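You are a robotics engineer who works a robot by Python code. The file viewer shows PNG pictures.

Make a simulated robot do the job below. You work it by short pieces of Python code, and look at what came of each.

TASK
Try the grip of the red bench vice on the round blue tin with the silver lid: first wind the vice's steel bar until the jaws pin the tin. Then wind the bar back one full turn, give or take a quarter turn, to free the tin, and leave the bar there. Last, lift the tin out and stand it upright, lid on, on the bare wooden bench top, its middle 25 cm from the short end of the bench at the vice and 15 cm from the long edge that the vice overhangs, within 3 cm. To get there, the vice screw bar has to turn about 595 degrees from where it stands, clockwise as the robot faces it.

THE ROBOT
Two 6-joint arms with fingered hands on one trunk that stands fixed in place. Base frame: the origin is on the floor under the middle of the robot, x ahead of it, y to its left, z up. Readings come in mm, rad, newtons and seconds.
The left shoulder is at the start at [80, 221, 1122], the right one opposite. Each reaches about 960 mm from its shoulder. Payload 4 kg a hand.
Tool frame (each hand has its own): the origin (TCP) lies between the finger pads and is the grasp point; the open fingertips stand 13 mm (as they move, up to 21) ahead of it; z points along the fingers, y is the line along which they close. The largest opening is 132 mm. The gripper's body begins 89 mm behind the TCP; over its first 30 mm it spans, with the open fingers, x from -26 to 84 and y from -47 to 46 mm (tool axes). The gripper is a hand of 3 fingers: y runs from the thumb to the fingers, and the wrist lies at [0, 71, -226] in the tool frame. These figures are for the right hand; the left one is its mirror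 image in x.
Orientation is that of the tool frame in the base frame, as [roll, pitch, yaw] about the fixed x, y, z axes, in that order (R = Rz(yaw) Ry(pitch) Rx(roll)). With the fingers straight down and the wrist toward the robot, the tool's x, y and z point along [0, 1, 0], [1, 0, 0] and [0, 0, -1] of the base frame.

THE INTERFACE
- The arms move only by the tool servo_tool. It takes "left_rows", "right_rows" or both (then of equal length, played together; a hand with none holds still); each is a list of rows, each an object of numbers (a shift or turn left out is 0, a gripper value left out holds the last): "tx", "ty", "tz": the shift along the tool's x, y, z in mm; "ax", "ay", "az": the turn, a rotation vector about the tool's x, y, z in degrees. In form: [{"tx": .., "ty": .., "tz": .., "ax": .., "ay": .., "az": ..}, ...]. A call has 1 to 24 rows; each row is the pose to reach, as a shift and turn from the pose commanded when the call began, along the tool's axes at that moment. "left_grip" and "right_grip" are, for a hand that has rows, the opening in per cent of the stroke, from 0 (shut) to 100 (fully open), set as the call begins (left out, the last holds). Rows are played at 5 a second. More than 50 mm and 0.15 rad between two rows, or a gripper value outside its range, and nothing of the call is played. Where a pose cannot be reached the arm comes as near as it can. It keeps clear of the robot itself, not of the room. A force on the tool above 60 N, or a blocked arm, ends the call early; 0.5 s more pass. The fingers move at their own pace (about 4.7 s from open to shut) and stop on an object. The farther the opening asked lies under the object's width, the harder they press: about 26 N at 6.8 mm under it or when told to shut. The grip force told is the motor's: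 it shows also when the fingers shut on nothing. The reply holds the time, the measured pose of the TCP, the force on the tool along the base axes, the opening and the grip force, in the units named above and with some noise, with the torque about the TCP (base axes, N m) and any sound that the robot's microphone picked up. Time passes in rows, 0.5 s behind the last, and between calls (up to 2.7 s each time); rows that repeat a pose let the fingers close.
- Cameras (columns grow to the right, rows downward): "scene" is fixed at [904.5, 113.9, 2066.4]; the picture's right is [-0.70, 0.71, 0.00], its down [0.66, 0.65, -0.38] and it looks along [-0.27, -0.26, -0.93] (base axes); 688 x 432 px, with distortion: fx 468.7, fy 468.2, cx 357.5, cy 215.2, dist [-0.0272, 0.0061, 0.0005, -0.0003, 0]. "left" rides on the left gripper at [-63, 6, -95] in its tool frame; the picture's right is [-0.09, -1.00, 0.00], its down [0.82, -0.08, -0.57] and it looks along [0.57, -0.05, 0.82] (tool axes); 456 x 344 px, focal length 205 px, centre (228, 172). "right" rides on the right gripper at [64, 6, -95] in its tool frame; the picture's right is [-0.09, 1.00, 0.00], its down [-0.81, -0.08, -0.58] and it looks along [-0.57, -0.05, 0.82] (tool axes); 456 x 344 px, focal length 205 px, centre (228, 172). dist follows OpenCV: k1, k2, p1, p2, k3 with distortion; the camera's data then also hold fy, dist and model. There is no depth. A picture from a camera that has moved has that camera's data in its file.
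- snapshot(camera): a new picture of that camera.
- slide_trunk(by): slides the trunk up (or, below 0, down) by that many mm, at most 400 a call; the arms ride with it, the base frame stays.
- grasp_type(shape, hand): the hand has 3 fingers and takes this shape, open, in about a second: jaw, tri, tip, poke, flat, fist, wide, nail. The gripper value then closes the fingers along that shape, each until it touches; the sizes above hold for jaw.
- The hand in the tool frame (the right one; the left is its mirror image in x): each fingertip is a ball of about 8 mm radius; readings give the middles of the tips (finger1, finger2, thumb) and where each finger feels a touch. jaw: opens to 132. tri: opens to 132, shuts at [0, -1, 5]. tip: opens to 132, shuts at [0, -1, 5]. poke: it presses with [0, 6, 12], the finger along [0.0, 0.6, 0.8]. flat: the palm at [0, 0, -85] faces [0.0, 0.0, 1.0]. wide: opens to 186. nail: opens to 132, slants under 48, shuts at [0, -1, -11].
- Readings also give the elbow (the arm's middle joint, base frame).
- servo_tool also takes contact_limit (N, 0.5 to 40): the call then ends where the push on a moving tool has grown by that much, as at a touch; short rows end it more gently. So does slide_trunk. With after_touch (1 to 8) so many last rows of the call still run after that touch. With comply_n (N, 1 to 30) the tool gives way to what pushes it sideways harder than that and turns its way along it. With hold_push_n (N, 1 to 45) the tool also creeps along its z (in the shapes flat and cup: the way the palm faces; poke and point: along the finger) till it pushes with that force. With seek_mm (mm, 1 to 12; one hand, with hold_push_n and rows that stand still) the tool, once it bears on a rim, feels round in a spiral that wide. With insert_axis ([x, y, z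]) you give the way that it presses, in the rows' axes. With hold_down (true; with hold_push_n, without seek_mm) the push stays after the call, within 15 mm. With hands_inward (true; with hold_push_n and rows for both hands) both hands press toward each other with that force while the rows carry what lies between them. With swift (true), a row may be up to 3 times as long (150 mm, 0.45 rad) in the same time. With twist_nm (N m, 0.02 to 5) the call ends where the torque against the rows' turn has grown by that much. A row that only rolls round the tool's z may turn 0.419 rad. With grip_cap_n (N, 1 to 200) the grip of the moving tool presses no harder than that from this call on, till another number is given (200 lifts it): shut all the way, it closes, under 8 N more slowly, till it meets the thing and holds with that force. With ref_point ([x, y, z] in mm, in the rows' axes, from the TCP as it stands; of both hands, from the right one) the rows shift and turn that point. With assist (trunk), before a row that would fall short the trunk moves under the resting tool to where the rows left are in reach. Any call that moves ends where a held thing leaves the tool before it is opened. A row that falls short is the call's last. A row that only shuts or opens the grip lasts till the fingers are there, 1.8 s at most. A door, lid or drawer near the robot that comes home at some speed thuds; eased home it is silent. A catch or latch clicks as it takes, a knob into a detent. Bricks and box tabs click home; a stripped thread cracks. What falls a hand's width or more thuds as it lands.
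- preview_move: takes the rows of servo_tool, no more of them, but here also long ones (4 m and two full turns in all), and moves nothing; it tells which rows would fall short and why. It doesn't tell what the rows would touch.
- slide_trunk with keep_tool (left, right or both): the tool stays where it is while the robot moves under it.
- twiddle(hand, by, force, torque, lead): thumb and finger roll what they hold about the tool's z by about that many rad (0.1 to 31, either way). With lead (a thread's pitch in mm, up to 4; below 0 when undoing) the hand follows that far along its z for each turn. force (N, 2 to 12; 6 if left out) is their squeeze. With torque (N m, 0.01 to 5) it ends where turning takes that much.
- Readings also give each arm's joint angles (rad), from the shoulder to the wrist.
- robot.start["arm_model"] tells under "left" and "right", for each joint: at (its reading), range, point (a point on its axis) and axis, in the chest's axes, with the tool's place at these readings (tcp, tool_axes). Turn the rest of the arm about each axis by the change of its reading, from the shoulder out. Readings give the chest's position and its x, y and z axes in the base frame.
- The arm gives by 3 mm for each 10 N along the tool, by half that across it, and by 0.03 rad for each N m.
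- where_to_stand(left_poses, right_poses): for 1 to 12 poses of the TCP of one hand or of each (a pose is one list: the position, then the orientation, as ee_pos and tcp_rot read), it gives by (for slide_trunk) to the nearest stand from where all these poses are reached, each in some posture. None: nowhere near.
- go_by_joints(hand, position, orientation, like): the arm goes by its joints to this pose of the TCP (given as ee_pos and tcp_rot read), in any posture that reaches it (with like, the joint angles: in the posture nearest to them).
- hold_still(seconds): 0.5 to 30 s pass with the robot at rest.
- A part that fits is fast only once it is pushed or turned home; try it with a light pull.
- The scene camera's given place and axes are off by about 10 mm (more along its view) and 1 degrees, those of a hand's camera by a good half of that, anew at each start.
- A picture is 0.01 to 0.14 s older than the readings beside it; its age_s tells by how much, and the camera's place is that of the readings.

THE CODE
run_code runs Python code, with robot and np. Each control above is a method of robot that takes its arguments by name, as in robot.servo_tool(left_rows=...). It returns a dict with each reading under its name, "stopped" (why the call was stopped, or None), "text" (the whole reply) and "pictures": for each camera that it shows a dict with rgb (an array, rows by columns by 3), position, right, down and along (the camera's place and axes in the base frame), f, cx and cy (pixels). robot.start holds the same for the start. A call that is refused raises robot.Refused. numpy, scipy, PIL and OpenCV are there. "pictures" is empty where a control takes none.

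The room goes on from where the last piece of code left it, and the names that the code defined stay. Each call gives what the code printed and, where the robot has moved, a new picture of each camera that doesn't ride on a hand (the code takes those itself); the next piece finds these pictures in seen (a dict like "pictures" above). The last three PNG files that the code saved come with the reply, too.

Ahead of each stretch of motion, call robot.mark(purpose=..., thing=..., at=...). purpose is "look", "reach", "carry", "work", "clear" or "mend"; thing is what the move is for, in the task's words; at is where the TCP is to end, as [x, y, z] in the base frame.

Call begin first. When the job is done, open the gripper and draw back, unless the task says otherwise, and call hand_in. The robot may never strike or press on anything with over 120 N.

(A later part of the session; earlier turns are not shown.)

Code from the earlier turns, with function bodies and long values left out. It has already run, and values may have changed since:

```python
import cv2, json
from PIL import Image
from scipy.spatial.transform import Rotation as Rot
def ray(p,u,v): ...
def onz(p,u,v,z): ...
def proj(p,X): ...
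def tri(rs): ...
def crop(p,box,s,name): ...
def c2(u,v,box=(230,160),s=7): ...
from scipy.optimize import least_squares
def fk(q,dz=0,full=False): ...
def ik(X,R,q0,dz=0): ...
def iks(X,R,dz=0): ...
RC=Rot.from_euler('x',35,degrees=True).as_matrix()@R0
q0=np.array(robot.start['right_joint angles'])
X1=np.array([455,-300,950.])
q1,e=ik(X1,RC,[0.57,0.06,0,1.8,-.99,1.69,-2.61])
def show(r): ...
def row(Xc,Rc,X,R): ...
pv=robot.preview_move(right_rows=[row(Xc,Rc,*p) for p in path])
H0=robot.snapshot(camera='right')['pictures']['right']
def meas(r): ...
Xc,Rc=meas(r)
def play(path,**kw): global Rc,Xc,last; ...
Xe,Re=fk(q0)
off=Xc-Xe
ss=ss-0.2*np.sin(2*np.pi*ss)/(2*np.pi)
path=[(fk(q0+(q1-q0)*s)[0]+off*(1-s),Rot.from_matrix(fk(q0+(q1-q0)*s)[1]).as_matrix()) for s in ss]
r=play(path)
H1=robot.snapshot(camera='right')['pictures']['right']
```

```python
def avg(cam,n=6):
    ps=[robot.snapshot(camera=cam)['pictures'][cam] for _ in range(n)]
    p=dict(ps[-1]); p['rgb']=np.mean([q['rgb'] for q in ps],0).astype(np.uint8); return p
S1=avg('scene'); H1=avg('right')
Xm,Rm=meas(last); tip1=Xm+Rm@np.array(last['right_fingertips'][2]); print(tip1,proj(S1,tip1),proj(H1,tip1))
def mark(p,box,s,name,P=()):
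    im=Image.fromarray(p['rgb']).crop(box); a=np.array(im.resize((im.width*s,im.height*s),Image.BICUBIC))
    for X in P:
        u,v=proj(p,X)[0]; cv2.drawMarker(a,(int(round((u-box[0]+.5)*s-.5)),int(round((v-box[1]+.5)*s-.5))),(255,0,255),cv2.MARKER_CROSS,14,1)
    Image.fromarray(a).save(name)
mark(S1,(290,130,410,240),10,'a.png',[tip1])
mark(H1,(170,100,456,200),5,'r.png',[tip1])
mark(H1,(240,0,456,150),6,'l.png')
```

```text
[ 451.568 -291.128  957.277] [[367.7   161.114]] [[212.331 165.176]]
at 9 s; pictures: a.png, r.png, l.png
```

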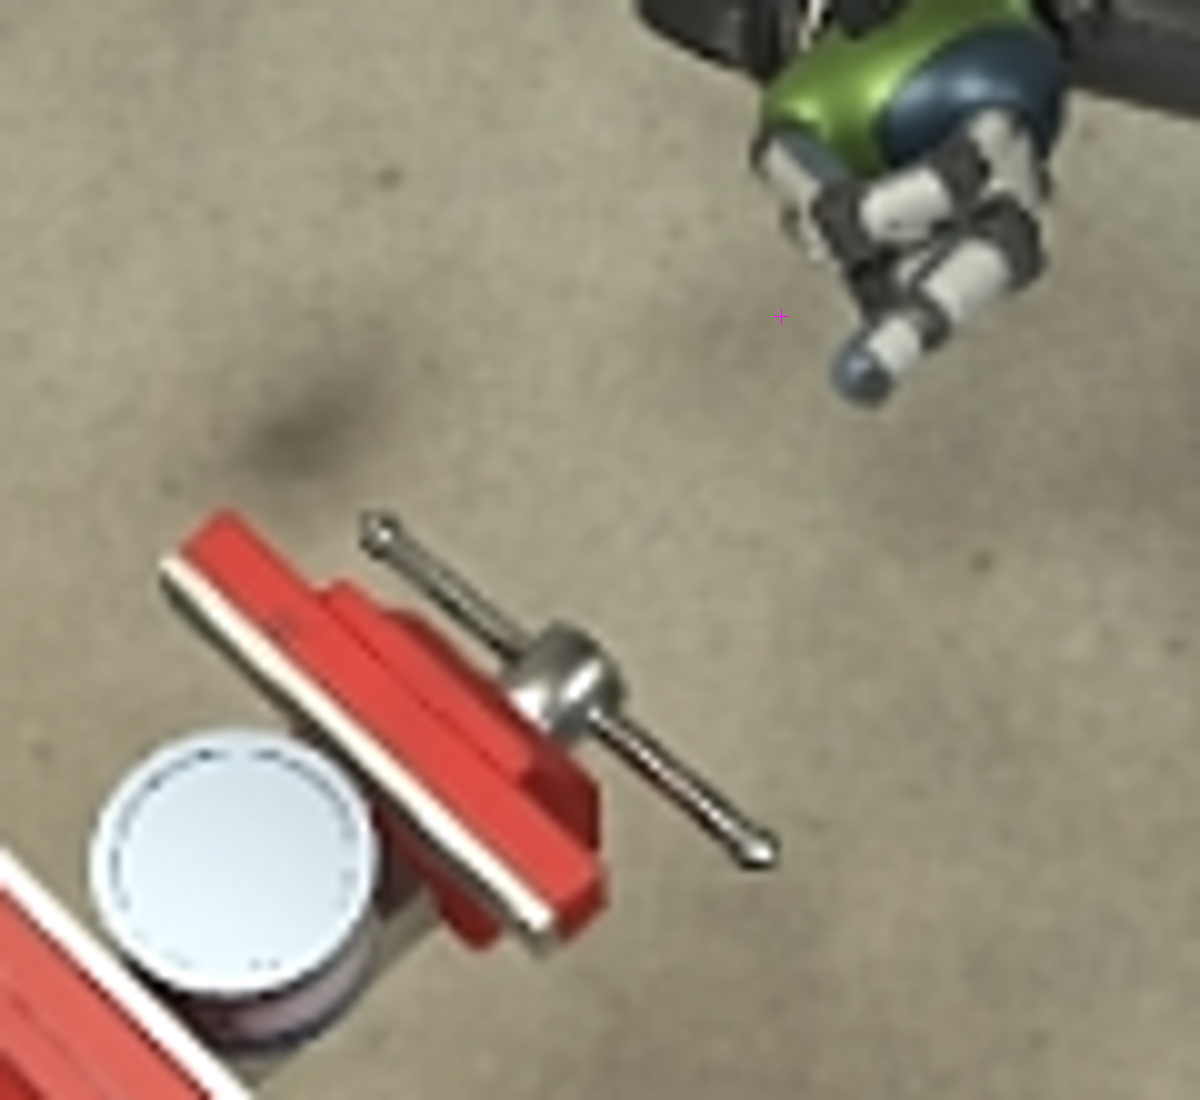

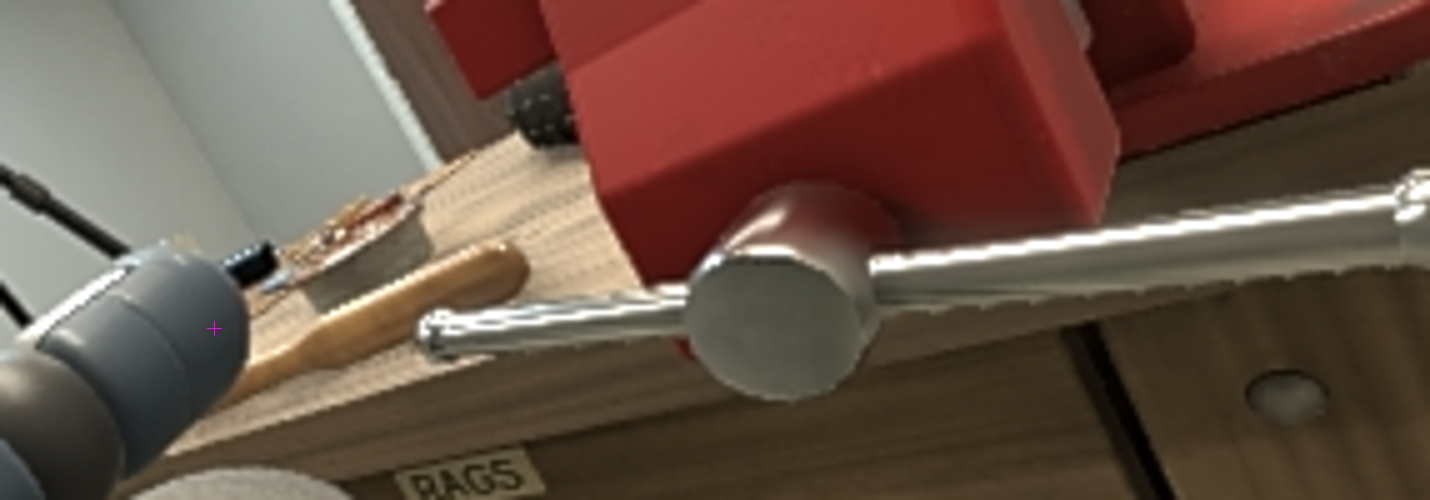

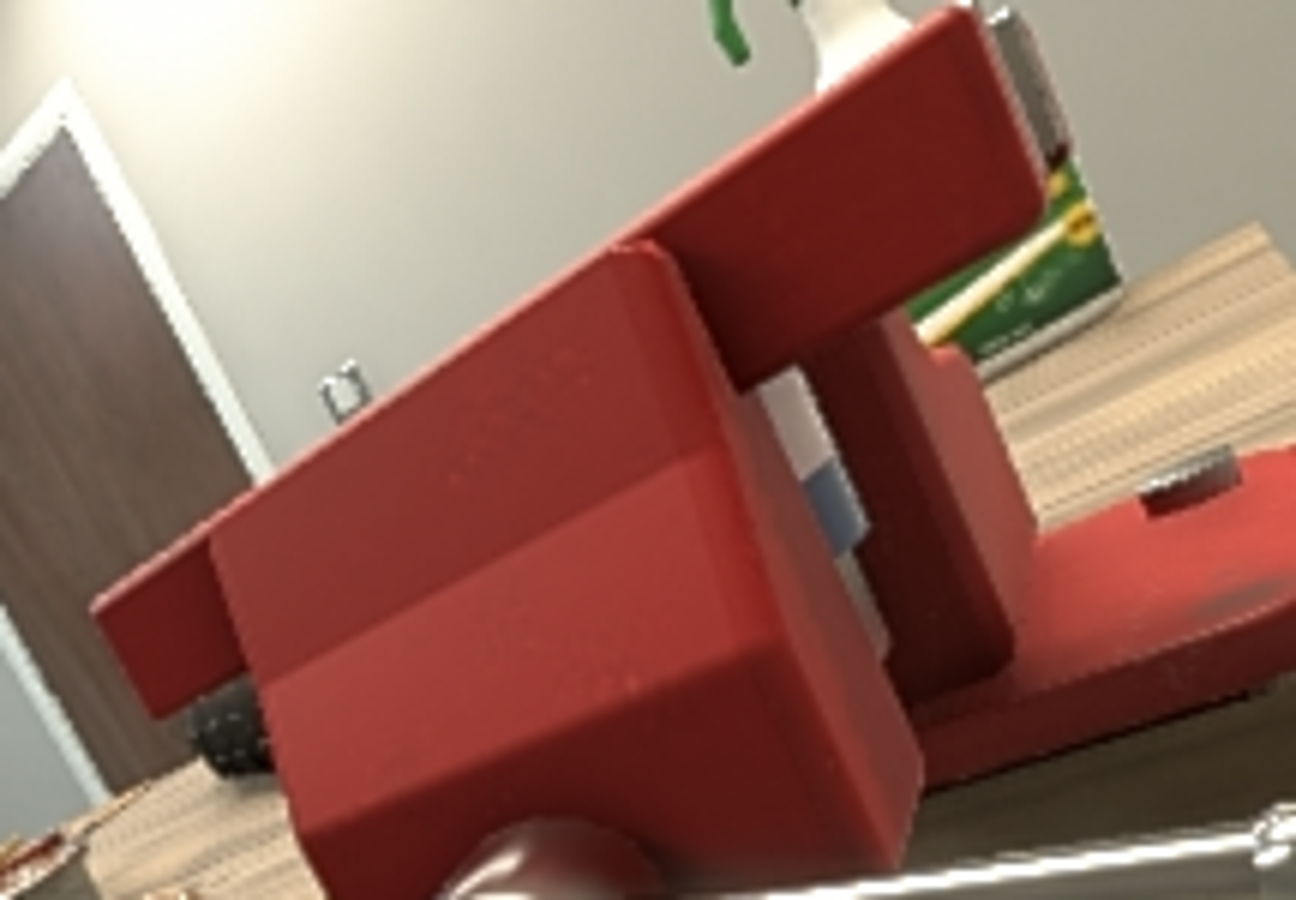

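```python
def tiles(items,name,s=10,h=20):
    T=[]
    for p,(u,v) in items:
        u=int(round(u));v=int(round(v))
        im=Image.fromarray(p['rgb']).crop((u-h,v-h,u+h+1,v+h+1)); a=np.array(im.resize((im.width*s,im.height*s),Image.BICUBIC))
        for k in range(-h,h+1,5):
            for j in range(-h,h+1,5):
                cv2.circle(a,(int((k+h+.5)*s),int((j+h+.5)*s)),3 if k==j==0 else 1,(255,0,255),-1)
        cv2.putText(a,f'{u},{v}',(5,18),0,.6,(255,255,0),2); T.append(a)
    while len(T)%3: T.append(np.zeros_like(T[0]))
    Image.fromarray(np.vstack([np.hstack(T[i:i+3]) for i in range(0,len(T),3)])).save(name)
tiles([(P_right,(87,178)),(P_right,(378,134)),(P_right,(362,174)),(H0,(208,164)),(H1,(205,163)),(P_right,(425,30))],'a.png',s=8,h=25)
tiles([(S1,(376,167)),(S1,(328,183)),(S1,(365,215)),(S1,(263,244)),(S1,(296,279)),(S1,(92,400))],'r.png',s=14,h=15)
mark(S1,(40,330,180,432),8,'l.png')
```

```text
at 9 s; pictures: a.png, r.png, l.png
```

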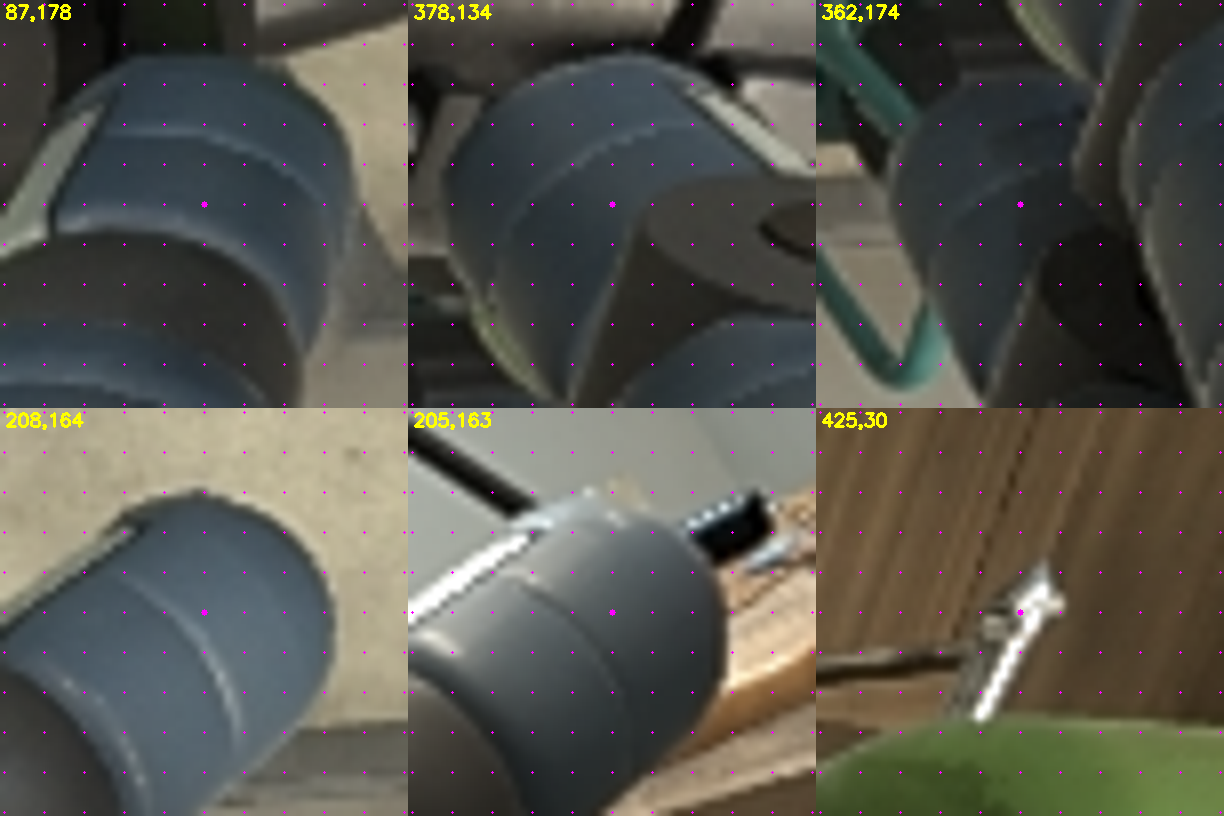

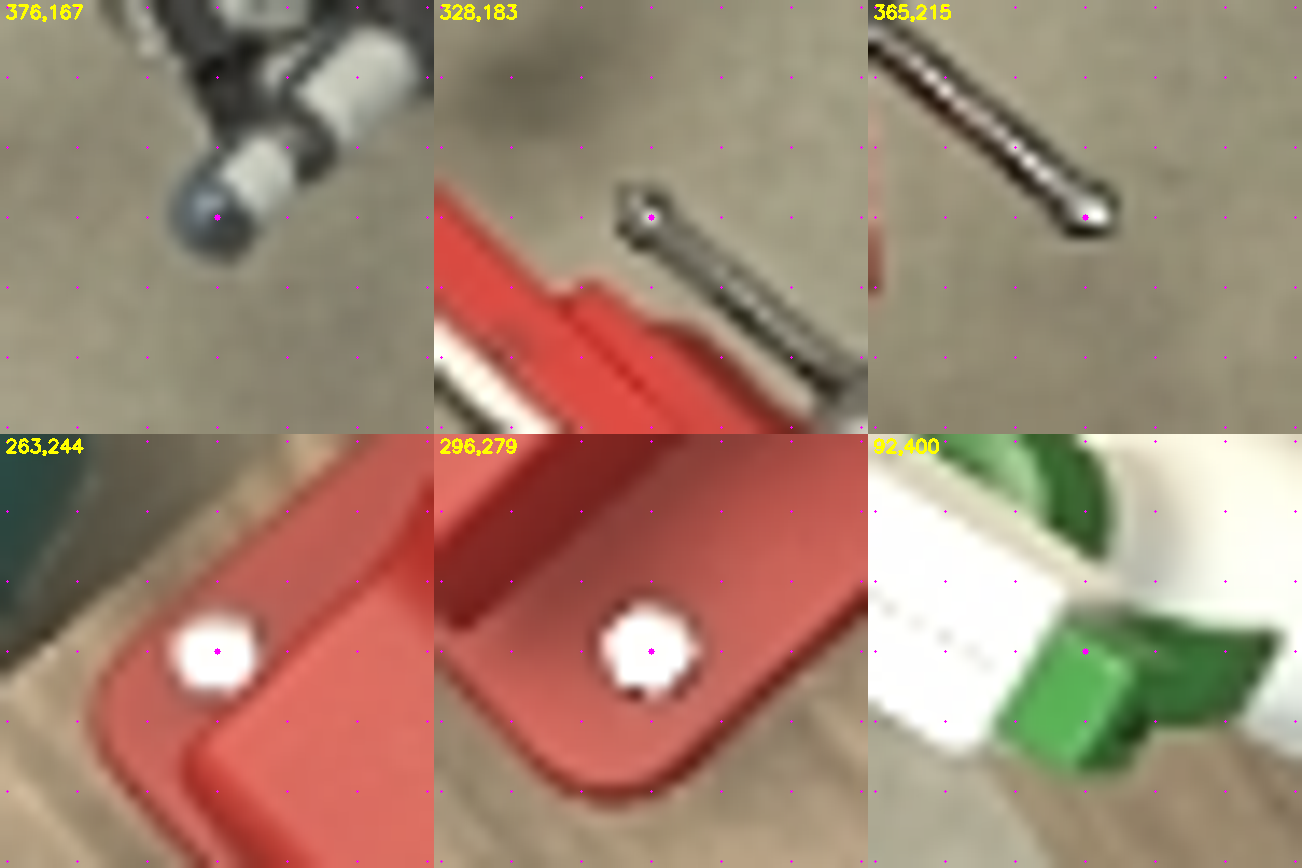

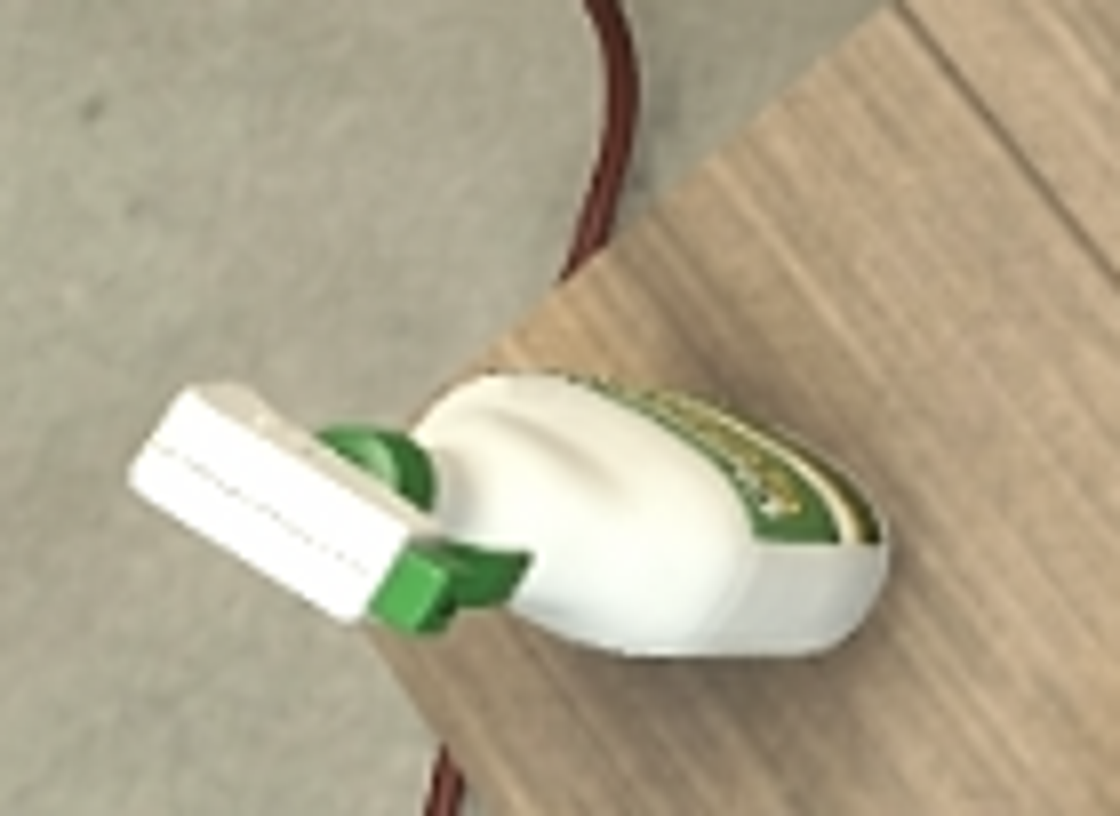

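```python
tiles([(S1,(449,227)),(S1,(175,126)),(S1,(259,215)),(H0,(207,12)),(H0,(319,216)),(H0,(303,137)),(S1,(420,15)),(H0,(108,190)),(S1,(345,312))],'a.png',s=13,h=15)
mark(H1,(100,0,320,150),6,'r.png')
```

```text
at 9 s; pictures: a.png, r.png
```

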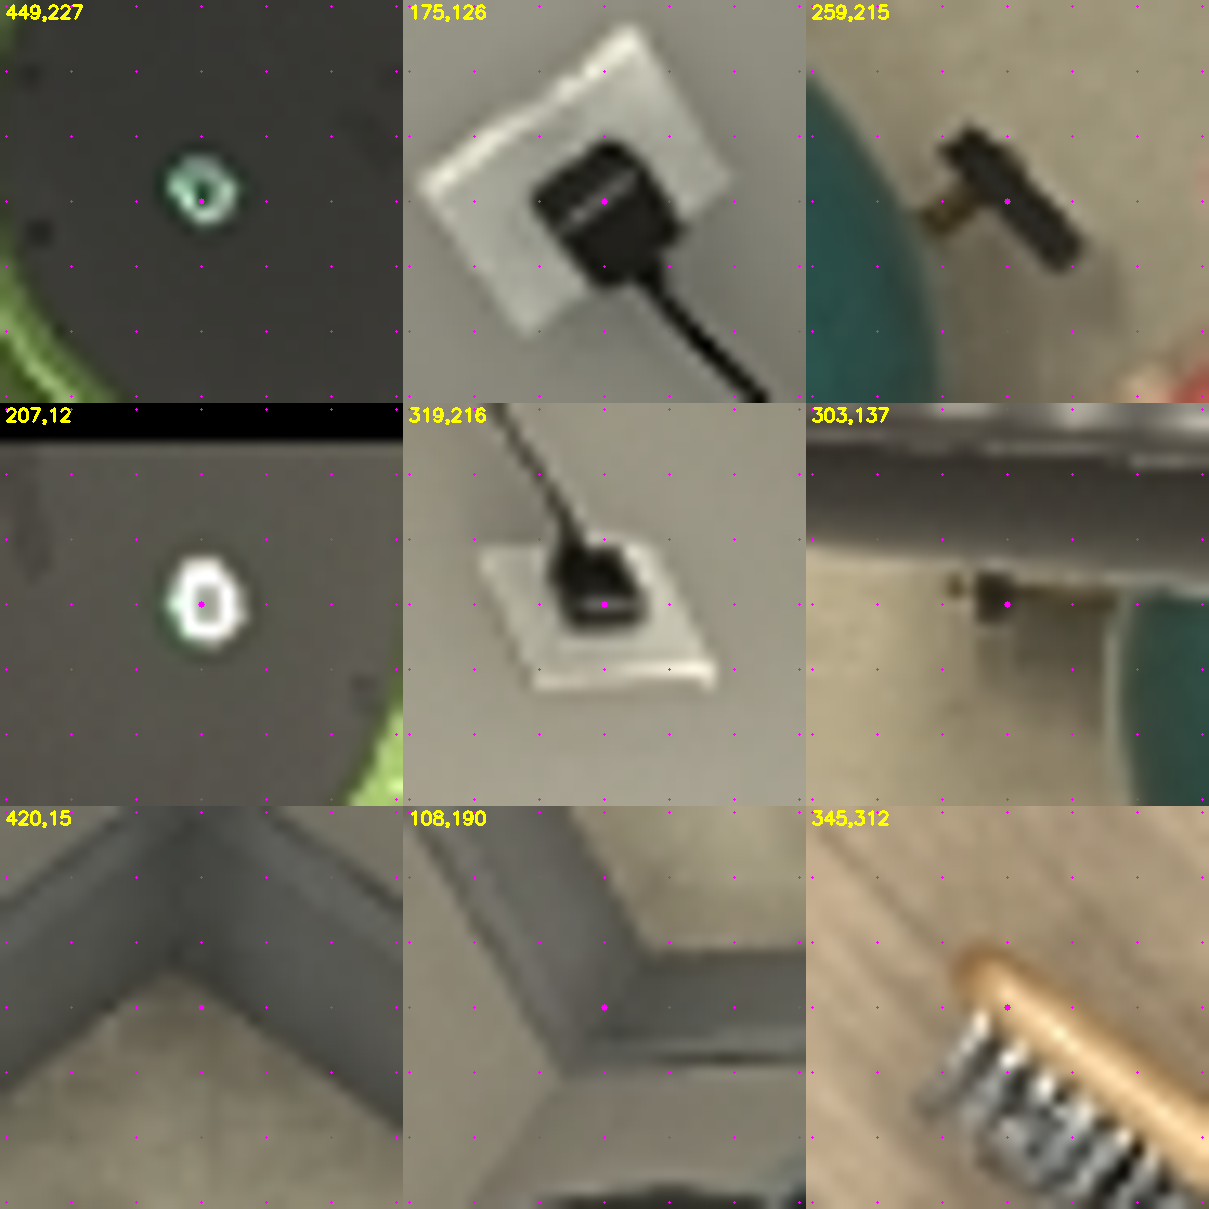

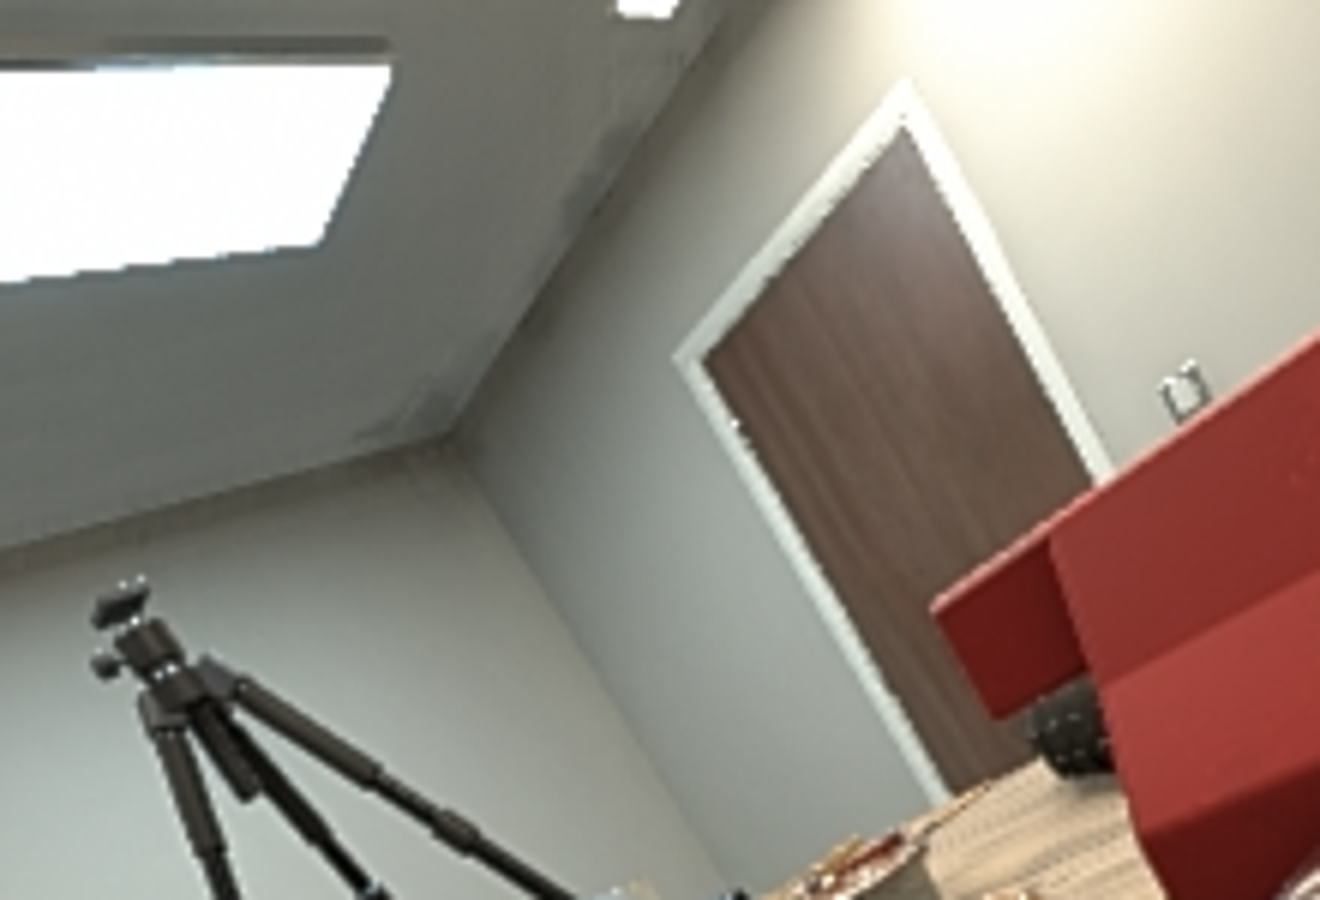

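```python
def corr(p,v):
    A=np.array([p['right'],p['down'],p['along']],float).T
    B=A@Rot.from_rotvec(np.radians(v[3:6])).as_matrix()
    q=dict(p); q['position']=np.array(p['position'])+A@v[:3]; q['right'],q['down'],q['along']=B.T; return q
def T(c,xy,s,h,col=0,rw=0):
    n=(2*h+1)*s; return (c[0]+(xy[0]-col*n-(h+.5)*s)/s, c[1]+(xy[1]-rw*n-(h+.5)*s)/s)
views={'S':(S1,0),'P':(P_right,1),'H0':(H0,1),'H1':(H1,1)}
obs={'B':{'S':(365.3,214.6,.4),'H1':(257.0,166.2,.7),'P':(425.8,28.9,1)},
'A':{'S':(327.5,182.8,.4),'H1':(456,143.5,2)},
'hubf':{'S':(348.7,195.5,1),'H1':(325.2,164.6,.7)},
'jR':{'S':(312.35,180.35,.6),'H1':(400.4,0.1,1.5)},
'jL':{'S':(349.25,216.35,.6),'H1':(254.6,100.4,1)},
'bolt':{'S':(262.8,244.2,.4),'H1':(437.6,77.6,1)},
'trig':{'S':(105.2,399.6,1),'H1':(362.6,9.9,1)},
'far':{'S':(74.5,395.3,1),'H1':(449.1,36.6,.7)},
'brush':{'S':(342,308.5,1),'H1':(274.6,152.6,1.5)},
'led':{'S':(449.1,226.2,.4),'H0':(207.4,11.8,.4)},
's1':{'S':(177.1,113.2,.7),'H0':(313.8,221.8,.7)},
's2':{'S':(161,125,.7),'H0':(327.4,221.3,.7)},
'fc':{'S':(417.7,12,.7),'H0':(111.2,185.8,.7)}}
X0,Rs0=meas(robot.start); ft=robot.start['right_fingertips']
sil=[('P',X0+Rs0@ft[2],[T((87,178),x,8,25) for x in [(140,57),(200,53),(270,72),(325,115),(352,175)]]),
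('P',X0+Rs0@ft[0],[T((378,134),x,8,25,1) for x in [(630,52),(560,65),(490,102),(450,155),(443,205)]]),
('P',X0+Rs0@ft[1],[T((362,174),x,8,25,2) for x in [(1000,72),(950,88),(910,130),(888,185)]]),
('H1',tip1,[T((205,163),x,8,25,1,1) for x in [(590,492),(660,515),(710,570),(727,630),(710,700)]])]
known=[('S',tip1,(375.9,166.9,.4))]
cc=lambda u,v:c2(u,v,(100,0),6)
verts=[('H1',cc(905,127),cc(1095,482)),('H1',cc(703,362),cc(950,793))]
same=[('jR','jL',.5)]
def bundle():
    global V,PT,CAL
    names=list(obs)
    x0=np.r_[np.zeros(12),8.5,np.concatenate([tri([ray(views[k][0],*o[:2]) for k,o in obs[n].items()])[0] for n in names])]
    def f(x,pr=False):
        V={k:corr(p,x[6*i:6*i+6]) for k,(p,i) in views.items()}
        P={n:x[13+3*i:16+3*i] for i,n in enumerate(names)}
        res=[x[:3]/[8,8,14],x[3:6]/.8,x[6:9]/5,x[9:12]/.5,[(x[12]-8.5)/.5]]
        for n in names:
            for k,o in obs[n].items():
                e=(proj(V[k],P[n])[0]-o[:2]);res.append(e/o[2])
                if pr and np.abs(e/o[2]).max()>1.5: print('  res',n,k,e)
        for k,X,L in sil:
            e=np.array([np.linalg.norm(np.cross(X-ray(V[k],*uv)[0],ray(V[k],*uv)[1]))-x[12] for uv in L]);res.append(e/.8)
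            if pr: print('  sil',e)
        for k,X,o in known:
            e=proj(V[k],X)[0]-o[:2];res.append(e/o[2])
            if pr: print('  known',e)
        for k,a,b in verts:
            n=np.cross(ray(V[k],*a)[1],ray(V[k],*b)[1]);res.append([n[2]/np.linalg.norm(n)/.008])
        res.append([P['fc'][2]/2])
        for a,b,s in same: res.append([(P[a][2]-P[b][2])/s])
        if pr: return V,P
        return np.concatenate(res)
    s=least_squares(f,x0,loss='soft_l1',f_scale=2,x_scale='jac')
    V,PT=f(s.x,True);CAL=s.x[:13];sd=np.sqrt(np.diag(np.linalg.inv(s.jac.T@s.jac)))
    print('cost',s.cost,CAL,sd[:13])
    for i,n in enumerate(names): print(n,PT[n].round(1),sd[13+3*i:16+3*i].round(1))
bundle()
print('mid',(PT['A']+PT['B'])/2,PT['B']-PT['A'],np.linalg.norm(PT['B']-PT['A']),PT['jL']-PT['jR'])
```

```text
sil [0.967 0.547 0.168 0.103 0.413]
  sil [-0.541 -0.826 -0.683 -0.532 -0.539]
  sil [-0.051  0.173 -0.027  0.259]
  sil [ 0.777 -0.153 -0.67  -0.515  0.026]
  known [-0.245 -0.126]
cost 11.44001060195682 [-1.149 -2.408  7.823  0.585 -0.788 -1.15   3.237 -0.724 10.888 -0.279 -0.114 -0.517  8.045] [5.248 5.236 9.298 0.262 0.242 0.156 0.537 0.6   0.794 0.202 0.169 0.147 0.322]
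B [ 556.  -224.2  915.5] [1.3 1.  0.9]
A [ 555.7 -372.7  889.7] [1.7 0.9 1.4]
hubf [ 544.8 -301.   901.5] [2.6 1.4 1.2]
jR [ 605.5 -369.6  979.5] [2.2 0.9 0.9]
jL [ 606.6 -229.2  979.5] [2.  1.5 0.9]
bolt [ 800.4 -365.9  877.6] [3.  1.2 1.6]
trig [1256.2 -259.6 1059.3] [6.5 2.7 3.6]
far [1377.4 -396.9  856.6] [8.3 2.8 3.2]
brush [766.5 -94.6 868.8] [3.5 2.9 3.6]
led [ 147.2 -136.7  259.5] [ 3.5  3.7 10.8]
s1 [  658.6 -1188.    495.9] [ 4.7 10.8 10.9]
s2 [  737.4 -1186.3   497.7] [ 5.2 10.5 10.7]
fc [ -845.6 -1193.8     0. ] [8.9 9.8 2. ]
mid [ 555.843 -298.45   902.609] [  0.216 148.516  25.741] 150.73058245398366 [  1.085 140.461   0.07 ]
at 9 s; pictures: none, as the robot has not moved
```

```python
def onax(p,u,v,ax,val):
    o,w=ray(p,u,v); return o+w*(val-o[ax])/w[ax]
S=V['S'];H=V['H1']
for n,uv in dict(movR=(531,189),movL=(797,441),fixR=(363,330),fixL=(629,593)).items(): print(n,onz(S,*c2(*uv),979.5).round(1))
for z in [975,985,995]:
    L=np.array([onz(S,*c2(u,v,(290,130),10),z) for u,v in [(90,860),(235,728),(378,850),(235,992),(130,768),(335,765),(335,952),(130,955)]])
    s=least_squares(lambda c:np.linalg.norm(L[:,:2]-c[:2],axis=1)-c[2],[670,-300,35]);print(z,s.x)
c5=lambda u,v:c2(u,v,(170,100),5); c6=lambda u,v:c2(u,v,(240,0),6)
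print('hub base top',onax(H,*c5(790,183),1,-299))
for x in [570,575,580]: print(x,[onax(H,*c5(*uv),0,x).round() for uv in [(605,200),(1010,40),(1097,225),(680,350)]])
print('hub face',[onax(H,*c5(*uv),0,544.5).round(1) for uv in [(686,320),(770,250),(872,325),(790,401)]])
print('tin bottom',onax(H,*c6(868,532),1,-333),onax(H,*c6(868,532),0,680))
print('base bottom edge',[onz(H,*c6(*uv),858).round() for uv in [(930,790),(1245,692)]])
for uv in [c2(690,692),(495,425),c2(0,712),c2(285,480),(150.2,330.2),(98.3,374.8)]: print(onz(S,*uv,858).round())
tgt=np.array([860,-140,858.])
mark(S,(220,160,460,400),5,'a.png',[tgt+[35*np.cos(a),35*np.sin(a),0] for a in np.arange(8)*np.pi/4])
```

```text
movR [ 630.3 -368.4  979.5]
movL [ 629.2 -228.1  979.5]
fixR [ 711.3 -368.6  979.5]
fixL [ 710.4 -227.7  979.5]
975 [ 669.558 -297.189   36.148]
985 [ 671.696 -293.441   35.815]
995 [ 673.835 -289.694   35.481]
hub base top [ 576.627 -299.     914.652]
570 [array([ 570., -269.,  926.]), array([ 570., -339.,  925.]), array([ 570., -339.,  894.]), array([ 570., -267.,  891.])]
575 [array([ 575., -265.,  925.]), array([ 575., -338.,  924.]), array([ 575., -338.,  892.]), array([ 575., -264.,  889.])]
580 [array([ 580., -262.,  924.]), array([ 580., -337.,  923.]), array([ 580., -337.,  890.]), array([ 580., -261.,  887.])]
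hub face [array([ 544.5, -287.1,  906.8]), array([ 544.5, -305.7,  914.3]), array([ 544.5, -314.4,  897.7]), array([ 544.5, -296.9,  887.7])]
tin bottom [ 668.54  -333.     917.565] [ 680.    -331.049  915.575]
base bottom edge [array([ 697., -321.,  858.]), array([ 699., -367.,  858.])]
[ 699. -220.  858.]
[698. 355. 858.]
[ 894. -398.  858.]
[ 754. -395.  858.]
[1153. -396.  858.]
[1308. -396.  858.]
at 9 s; pictures: a.png
```

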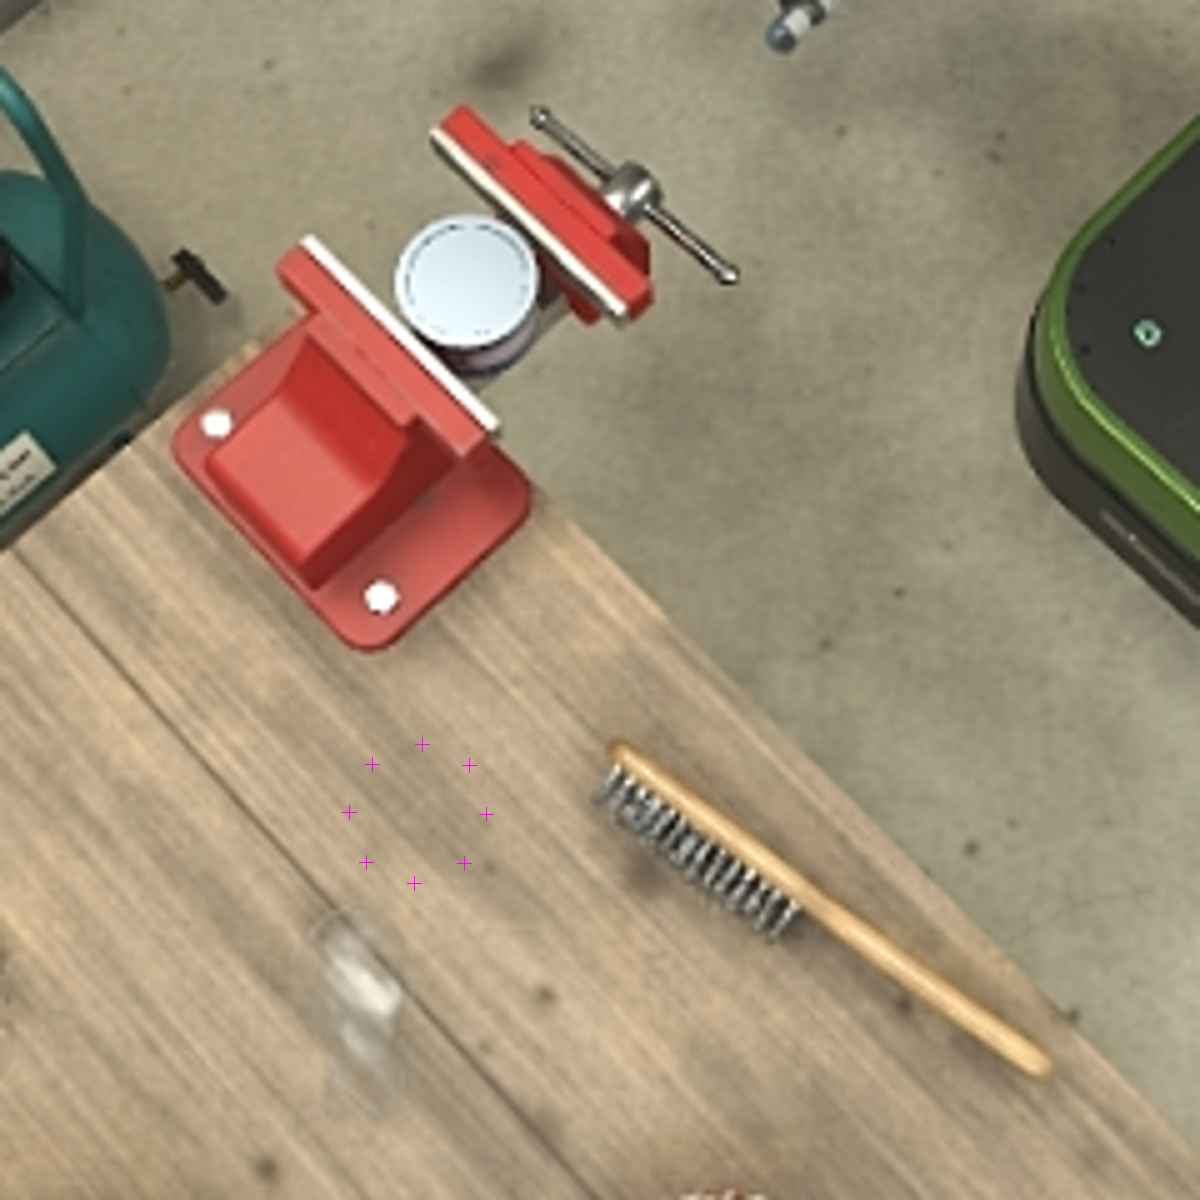

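```python
HUB=np.array([556,-299.3,902.]); TIP=np.array([0,-11.2,4.9]); RAD=55.; LEAD=5.6
def cr(th,bar=None,dx=6,r=RAD):
    turn=max(0,th-176.5) if bar is None else bar
    t=HUB+[dx+LEAD*turn/360,r*np.cos(np.radians(th)),r*np.sin(np.radians(th))]
    return (t-RC@TIP,RC)
def state(r):
    X,R=meas(r);t=X+R@np.array(r['right_fingertips'][2]);d=t-HUB;th=np.arctan2(d[2],d[1]);F=np.array(r['right_ft_force'])
    print('stopped',r['stopped'],'t',r['time'],'tip',t.round(1),'th',round(np.degrees(th)%360,1),'r',round(np.hypot(d[1],d[2]),1),'Ftan',round(F@[0,-np.sin(th),np.cos(th)],1),'Frad',round(F@[0,np.cos(th),np.sin(th)],1),'Fx',F[0],'thumb',r['right_fingertips'][2],'q',r['right_joint angles'])
    print([l for l in r['text'].split('\n') if 'touch' in l or 'sound' in l or 'mean' in l])
path=[cr(88,dx=-94),cr(100,dx=-73),cr(114,dx=-49),cr(128,dx=-26),cr(140,dx=-8),cr(151,dx=2),cr(161)]+[cr(t) for t in [170,178,187,198,210,222,234]]
robot.mark(purpose='work',thing="vice's steel bar",at=path[-1][0].tolist())
r=play(path); state(r)
H2=avg('right',3); S2=avg('scene',3); R2=r
crop(H2,(0,0,456,344),2,'r.png'); crop(S2,(280,130,410,250),7,'a.png')
```

```text
stopped None t 12.8 tip [ 564.4 -335.8  855.8] th 231.7 r 58.8 Ftan -0.4 Frad 0.0 Fx -0.1 thumb [-0.5, -7.2, 4.9] q [0.681, 0.169, 0.0, 1.468, -0.922, 1.868, -2.697]
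['right_touch: [-, -, [-7.6, -14.1, 1.8]]']
at 13 s; pictures: scene, r.png, a.png
```

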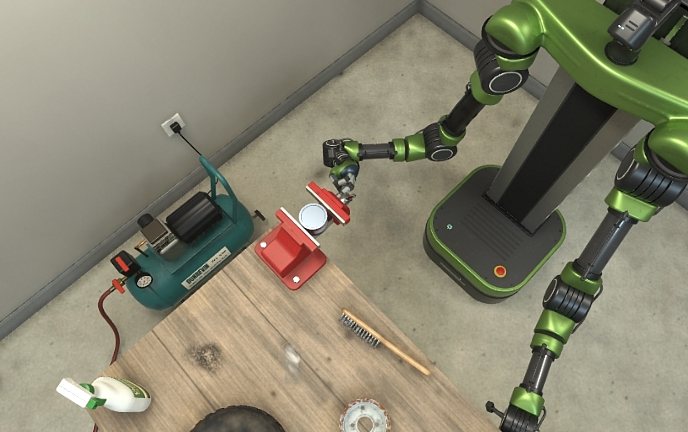

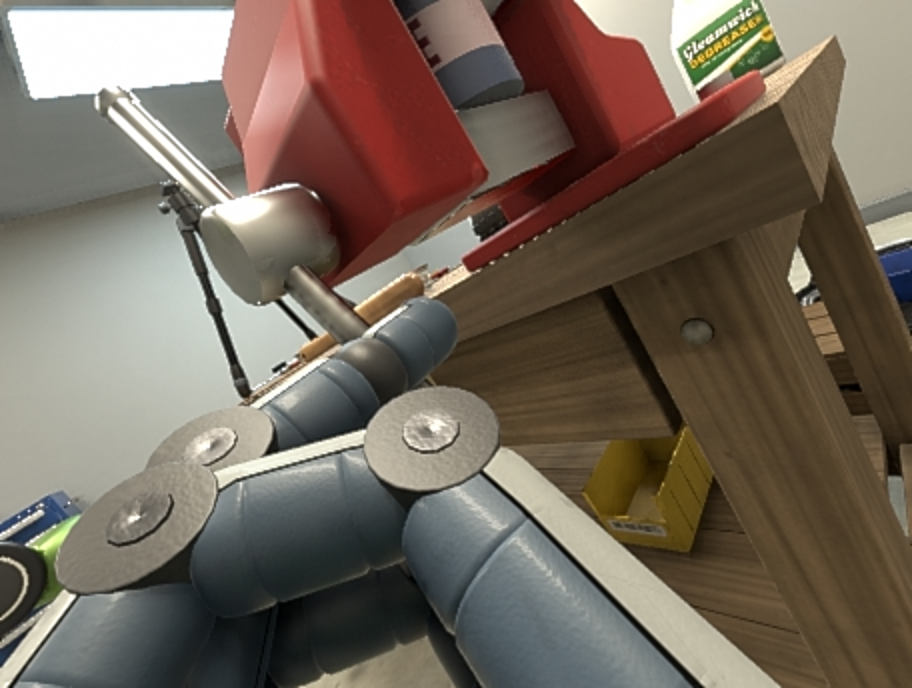

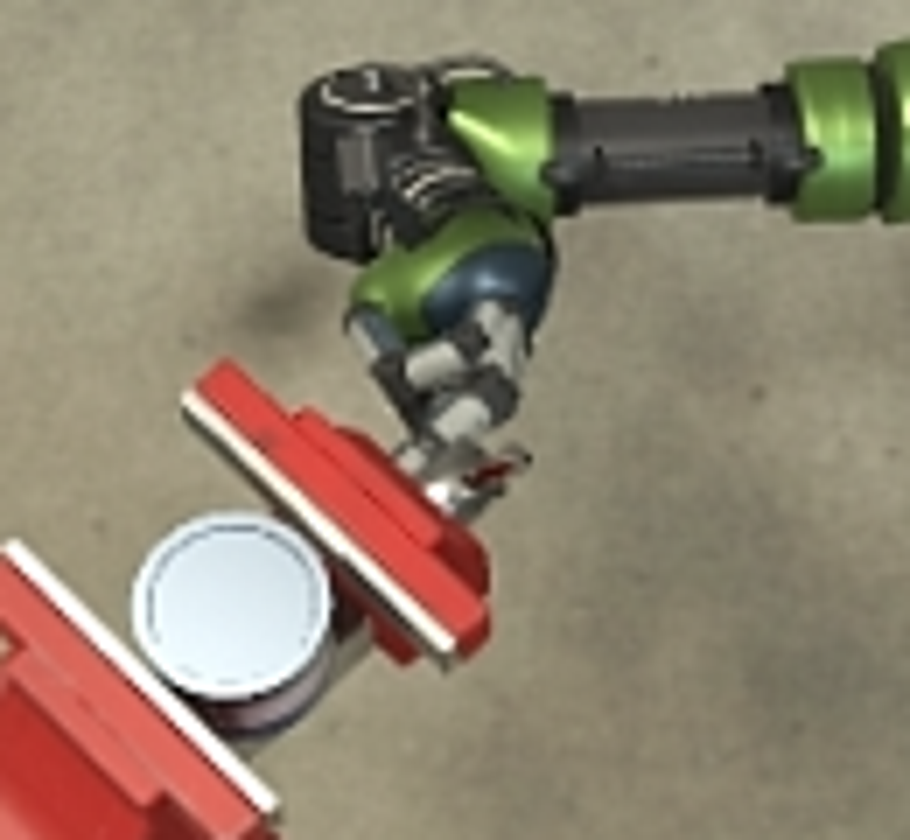

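```python
def hc(p): return corr(p,CAL[6:12])
def sc(p): return corr(p,CAL[:6])
def barang(p,uv,x):
    d=onax(p,*uv,0,x)-HUB; return round(np.degrees(np.arctan2(d[2],d[1]))%360,1),round(np.hypot(d[1],d[2]),1)
print(barang(hc(H2),(58,51),557),barang(sc(S2),c2(518,460,(280,130),7),557))
path=[cr(t) for t in [242,254,267,280,293,305,315]]
robot.mark(purpose='work',thing="vice's steel bar",at=path[-1][0].tolist())
r=play(path); state(r)
H3=avg('right',3); S3=avg('scene',3); R3=r
crop(H3,(0,0,456,344),2,'r.png'); crop(S3,(280,130,410,250),7,'a.png')
```

```text
(np.float64(64.7), np.float64(76.4)) (np.float64(65.2), np.float64(77.8))
stopped None t 14.8 tip [ 565.9 -267.4  860.4] th 307.5 r 52.4 Ftan -0.4 Frad 0.7 Fx -0.5 thumb [0.3, -3.8, 3.6] q [0.543, 0.058, 0.0, 1.621, -0.946, 1.728, -2.747]
['right_touch: [-, -, [2.6, -14.9, 3.1]]']
at 15 s; pictures: scene, r.png, a.png
```

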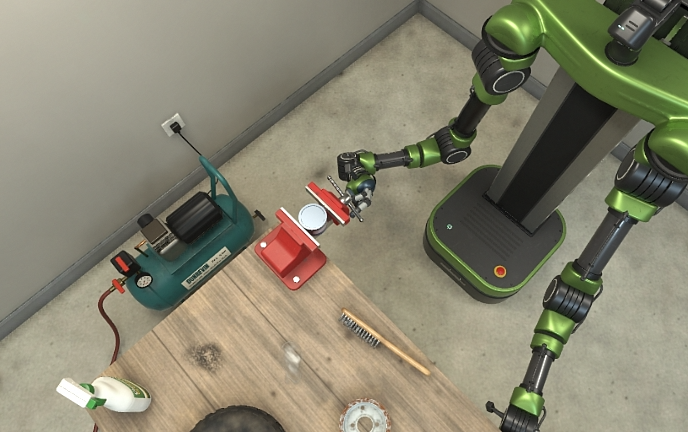

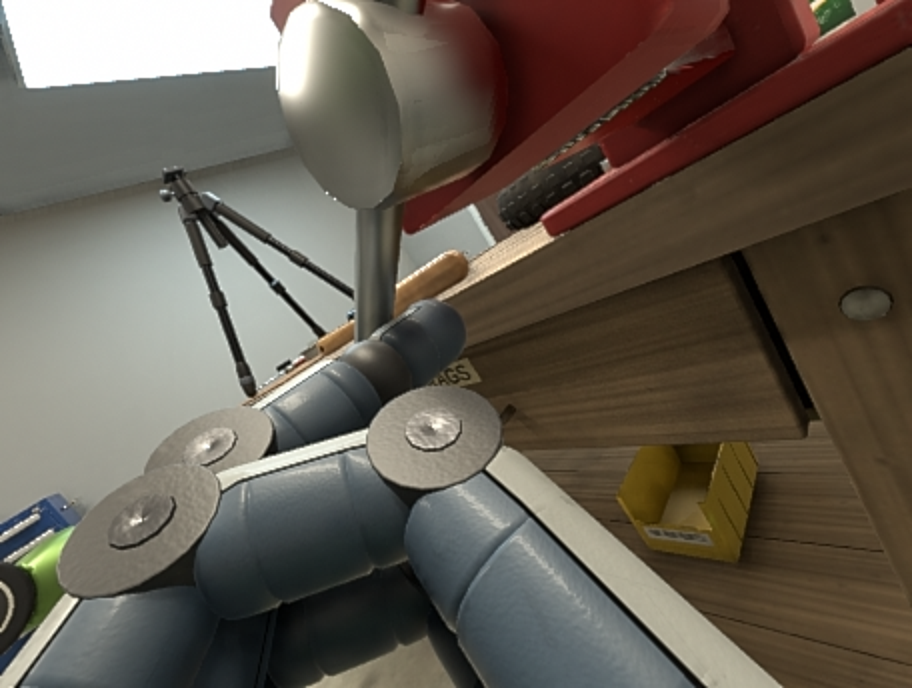

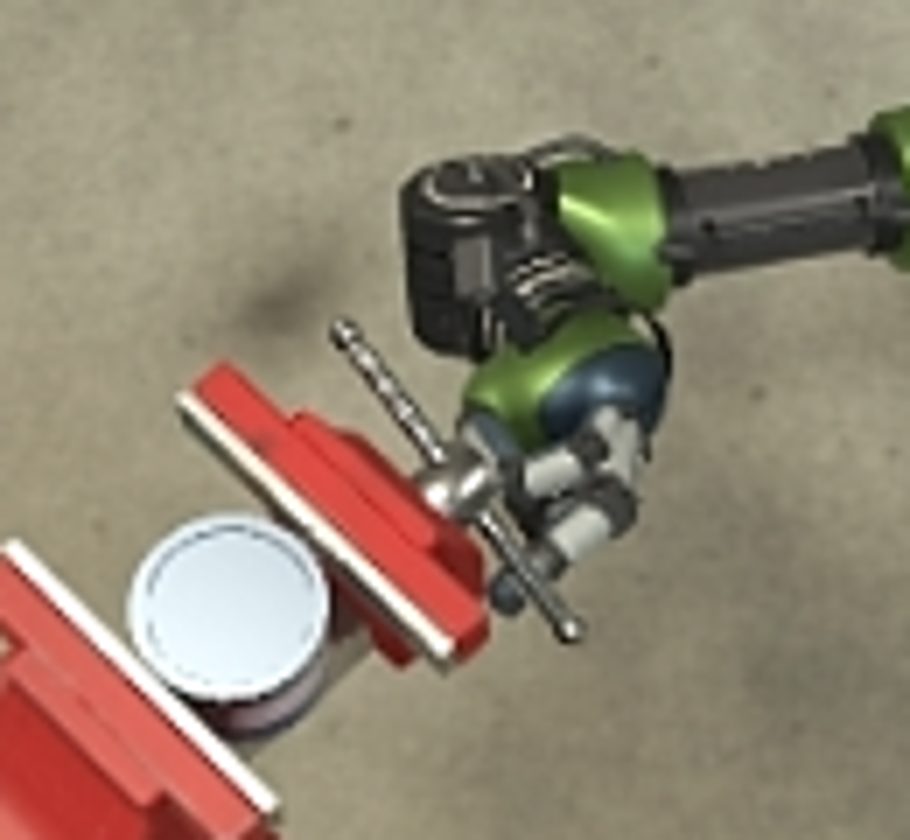

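```python
def barfit(p,uvs):
    def f(v):
        e=np.array([0,np.cos(v[1]),np.sin(v[1])])*75.3;c=HUB+[v[0],0,0]
        return (proj(p,[c+e,c-e])[:len(uvs)]-np.array(uvs)).ravel()
    s=min([least_squares(f,[3,a]) for a in range(6)],key=lambda s:s.cost); return s.x[0].round(1),(np.degrees(s.x[1])%360).round(1),s.fun.round(1)
c7=lambda u,v:c2(u,v,(280,130),7)
print(barfit(sc(S3),[c7(568,630),c7(342,330)]),barfit(sc(S1),[(327.5,182.8),(365.3,214.6)]))
w=np.r_[.55,.85,np.ones(20),.85,.55]; ths=315+np.cumsum(w)/w.sum()*(722-315)
path=[cr(t) for t in ths]
robot.mark(purpose='work',thing="vice's steel bar",at=path[-1][0].tolist())
r=play(path); state(r)
H4=avg('right',3); S4=avg('scene',3); R4=r
crop(H4,(0,0,456,344),2,'r.png'); crop(S4,(280,130,410,250),7,'a.png')
```

```text
(np.float64(2.4), np.float64(324.7), array([0.3, 0.3, 0.4, 0.4])) (np.float64(-0.3), np.float64(189.0), array([ 0.1, -0.1, -0.2, -0. ]))
stopped None t 20.1 tip [ 571.9 -248.9  901. ] th 358.8 r 50.4 Ftan -2.0 Frad 0.2 Fx -0.6 thumb [-0.1, -4.0, 3.0] q [0.497, 0.056, 0.0, 1.742, -0.946, 1.623, -2.677]
['right_touch: [-, -, [8.5, -10.8, -0.4]]']
at 20 s; pictures: scene, r.png, a.png
```

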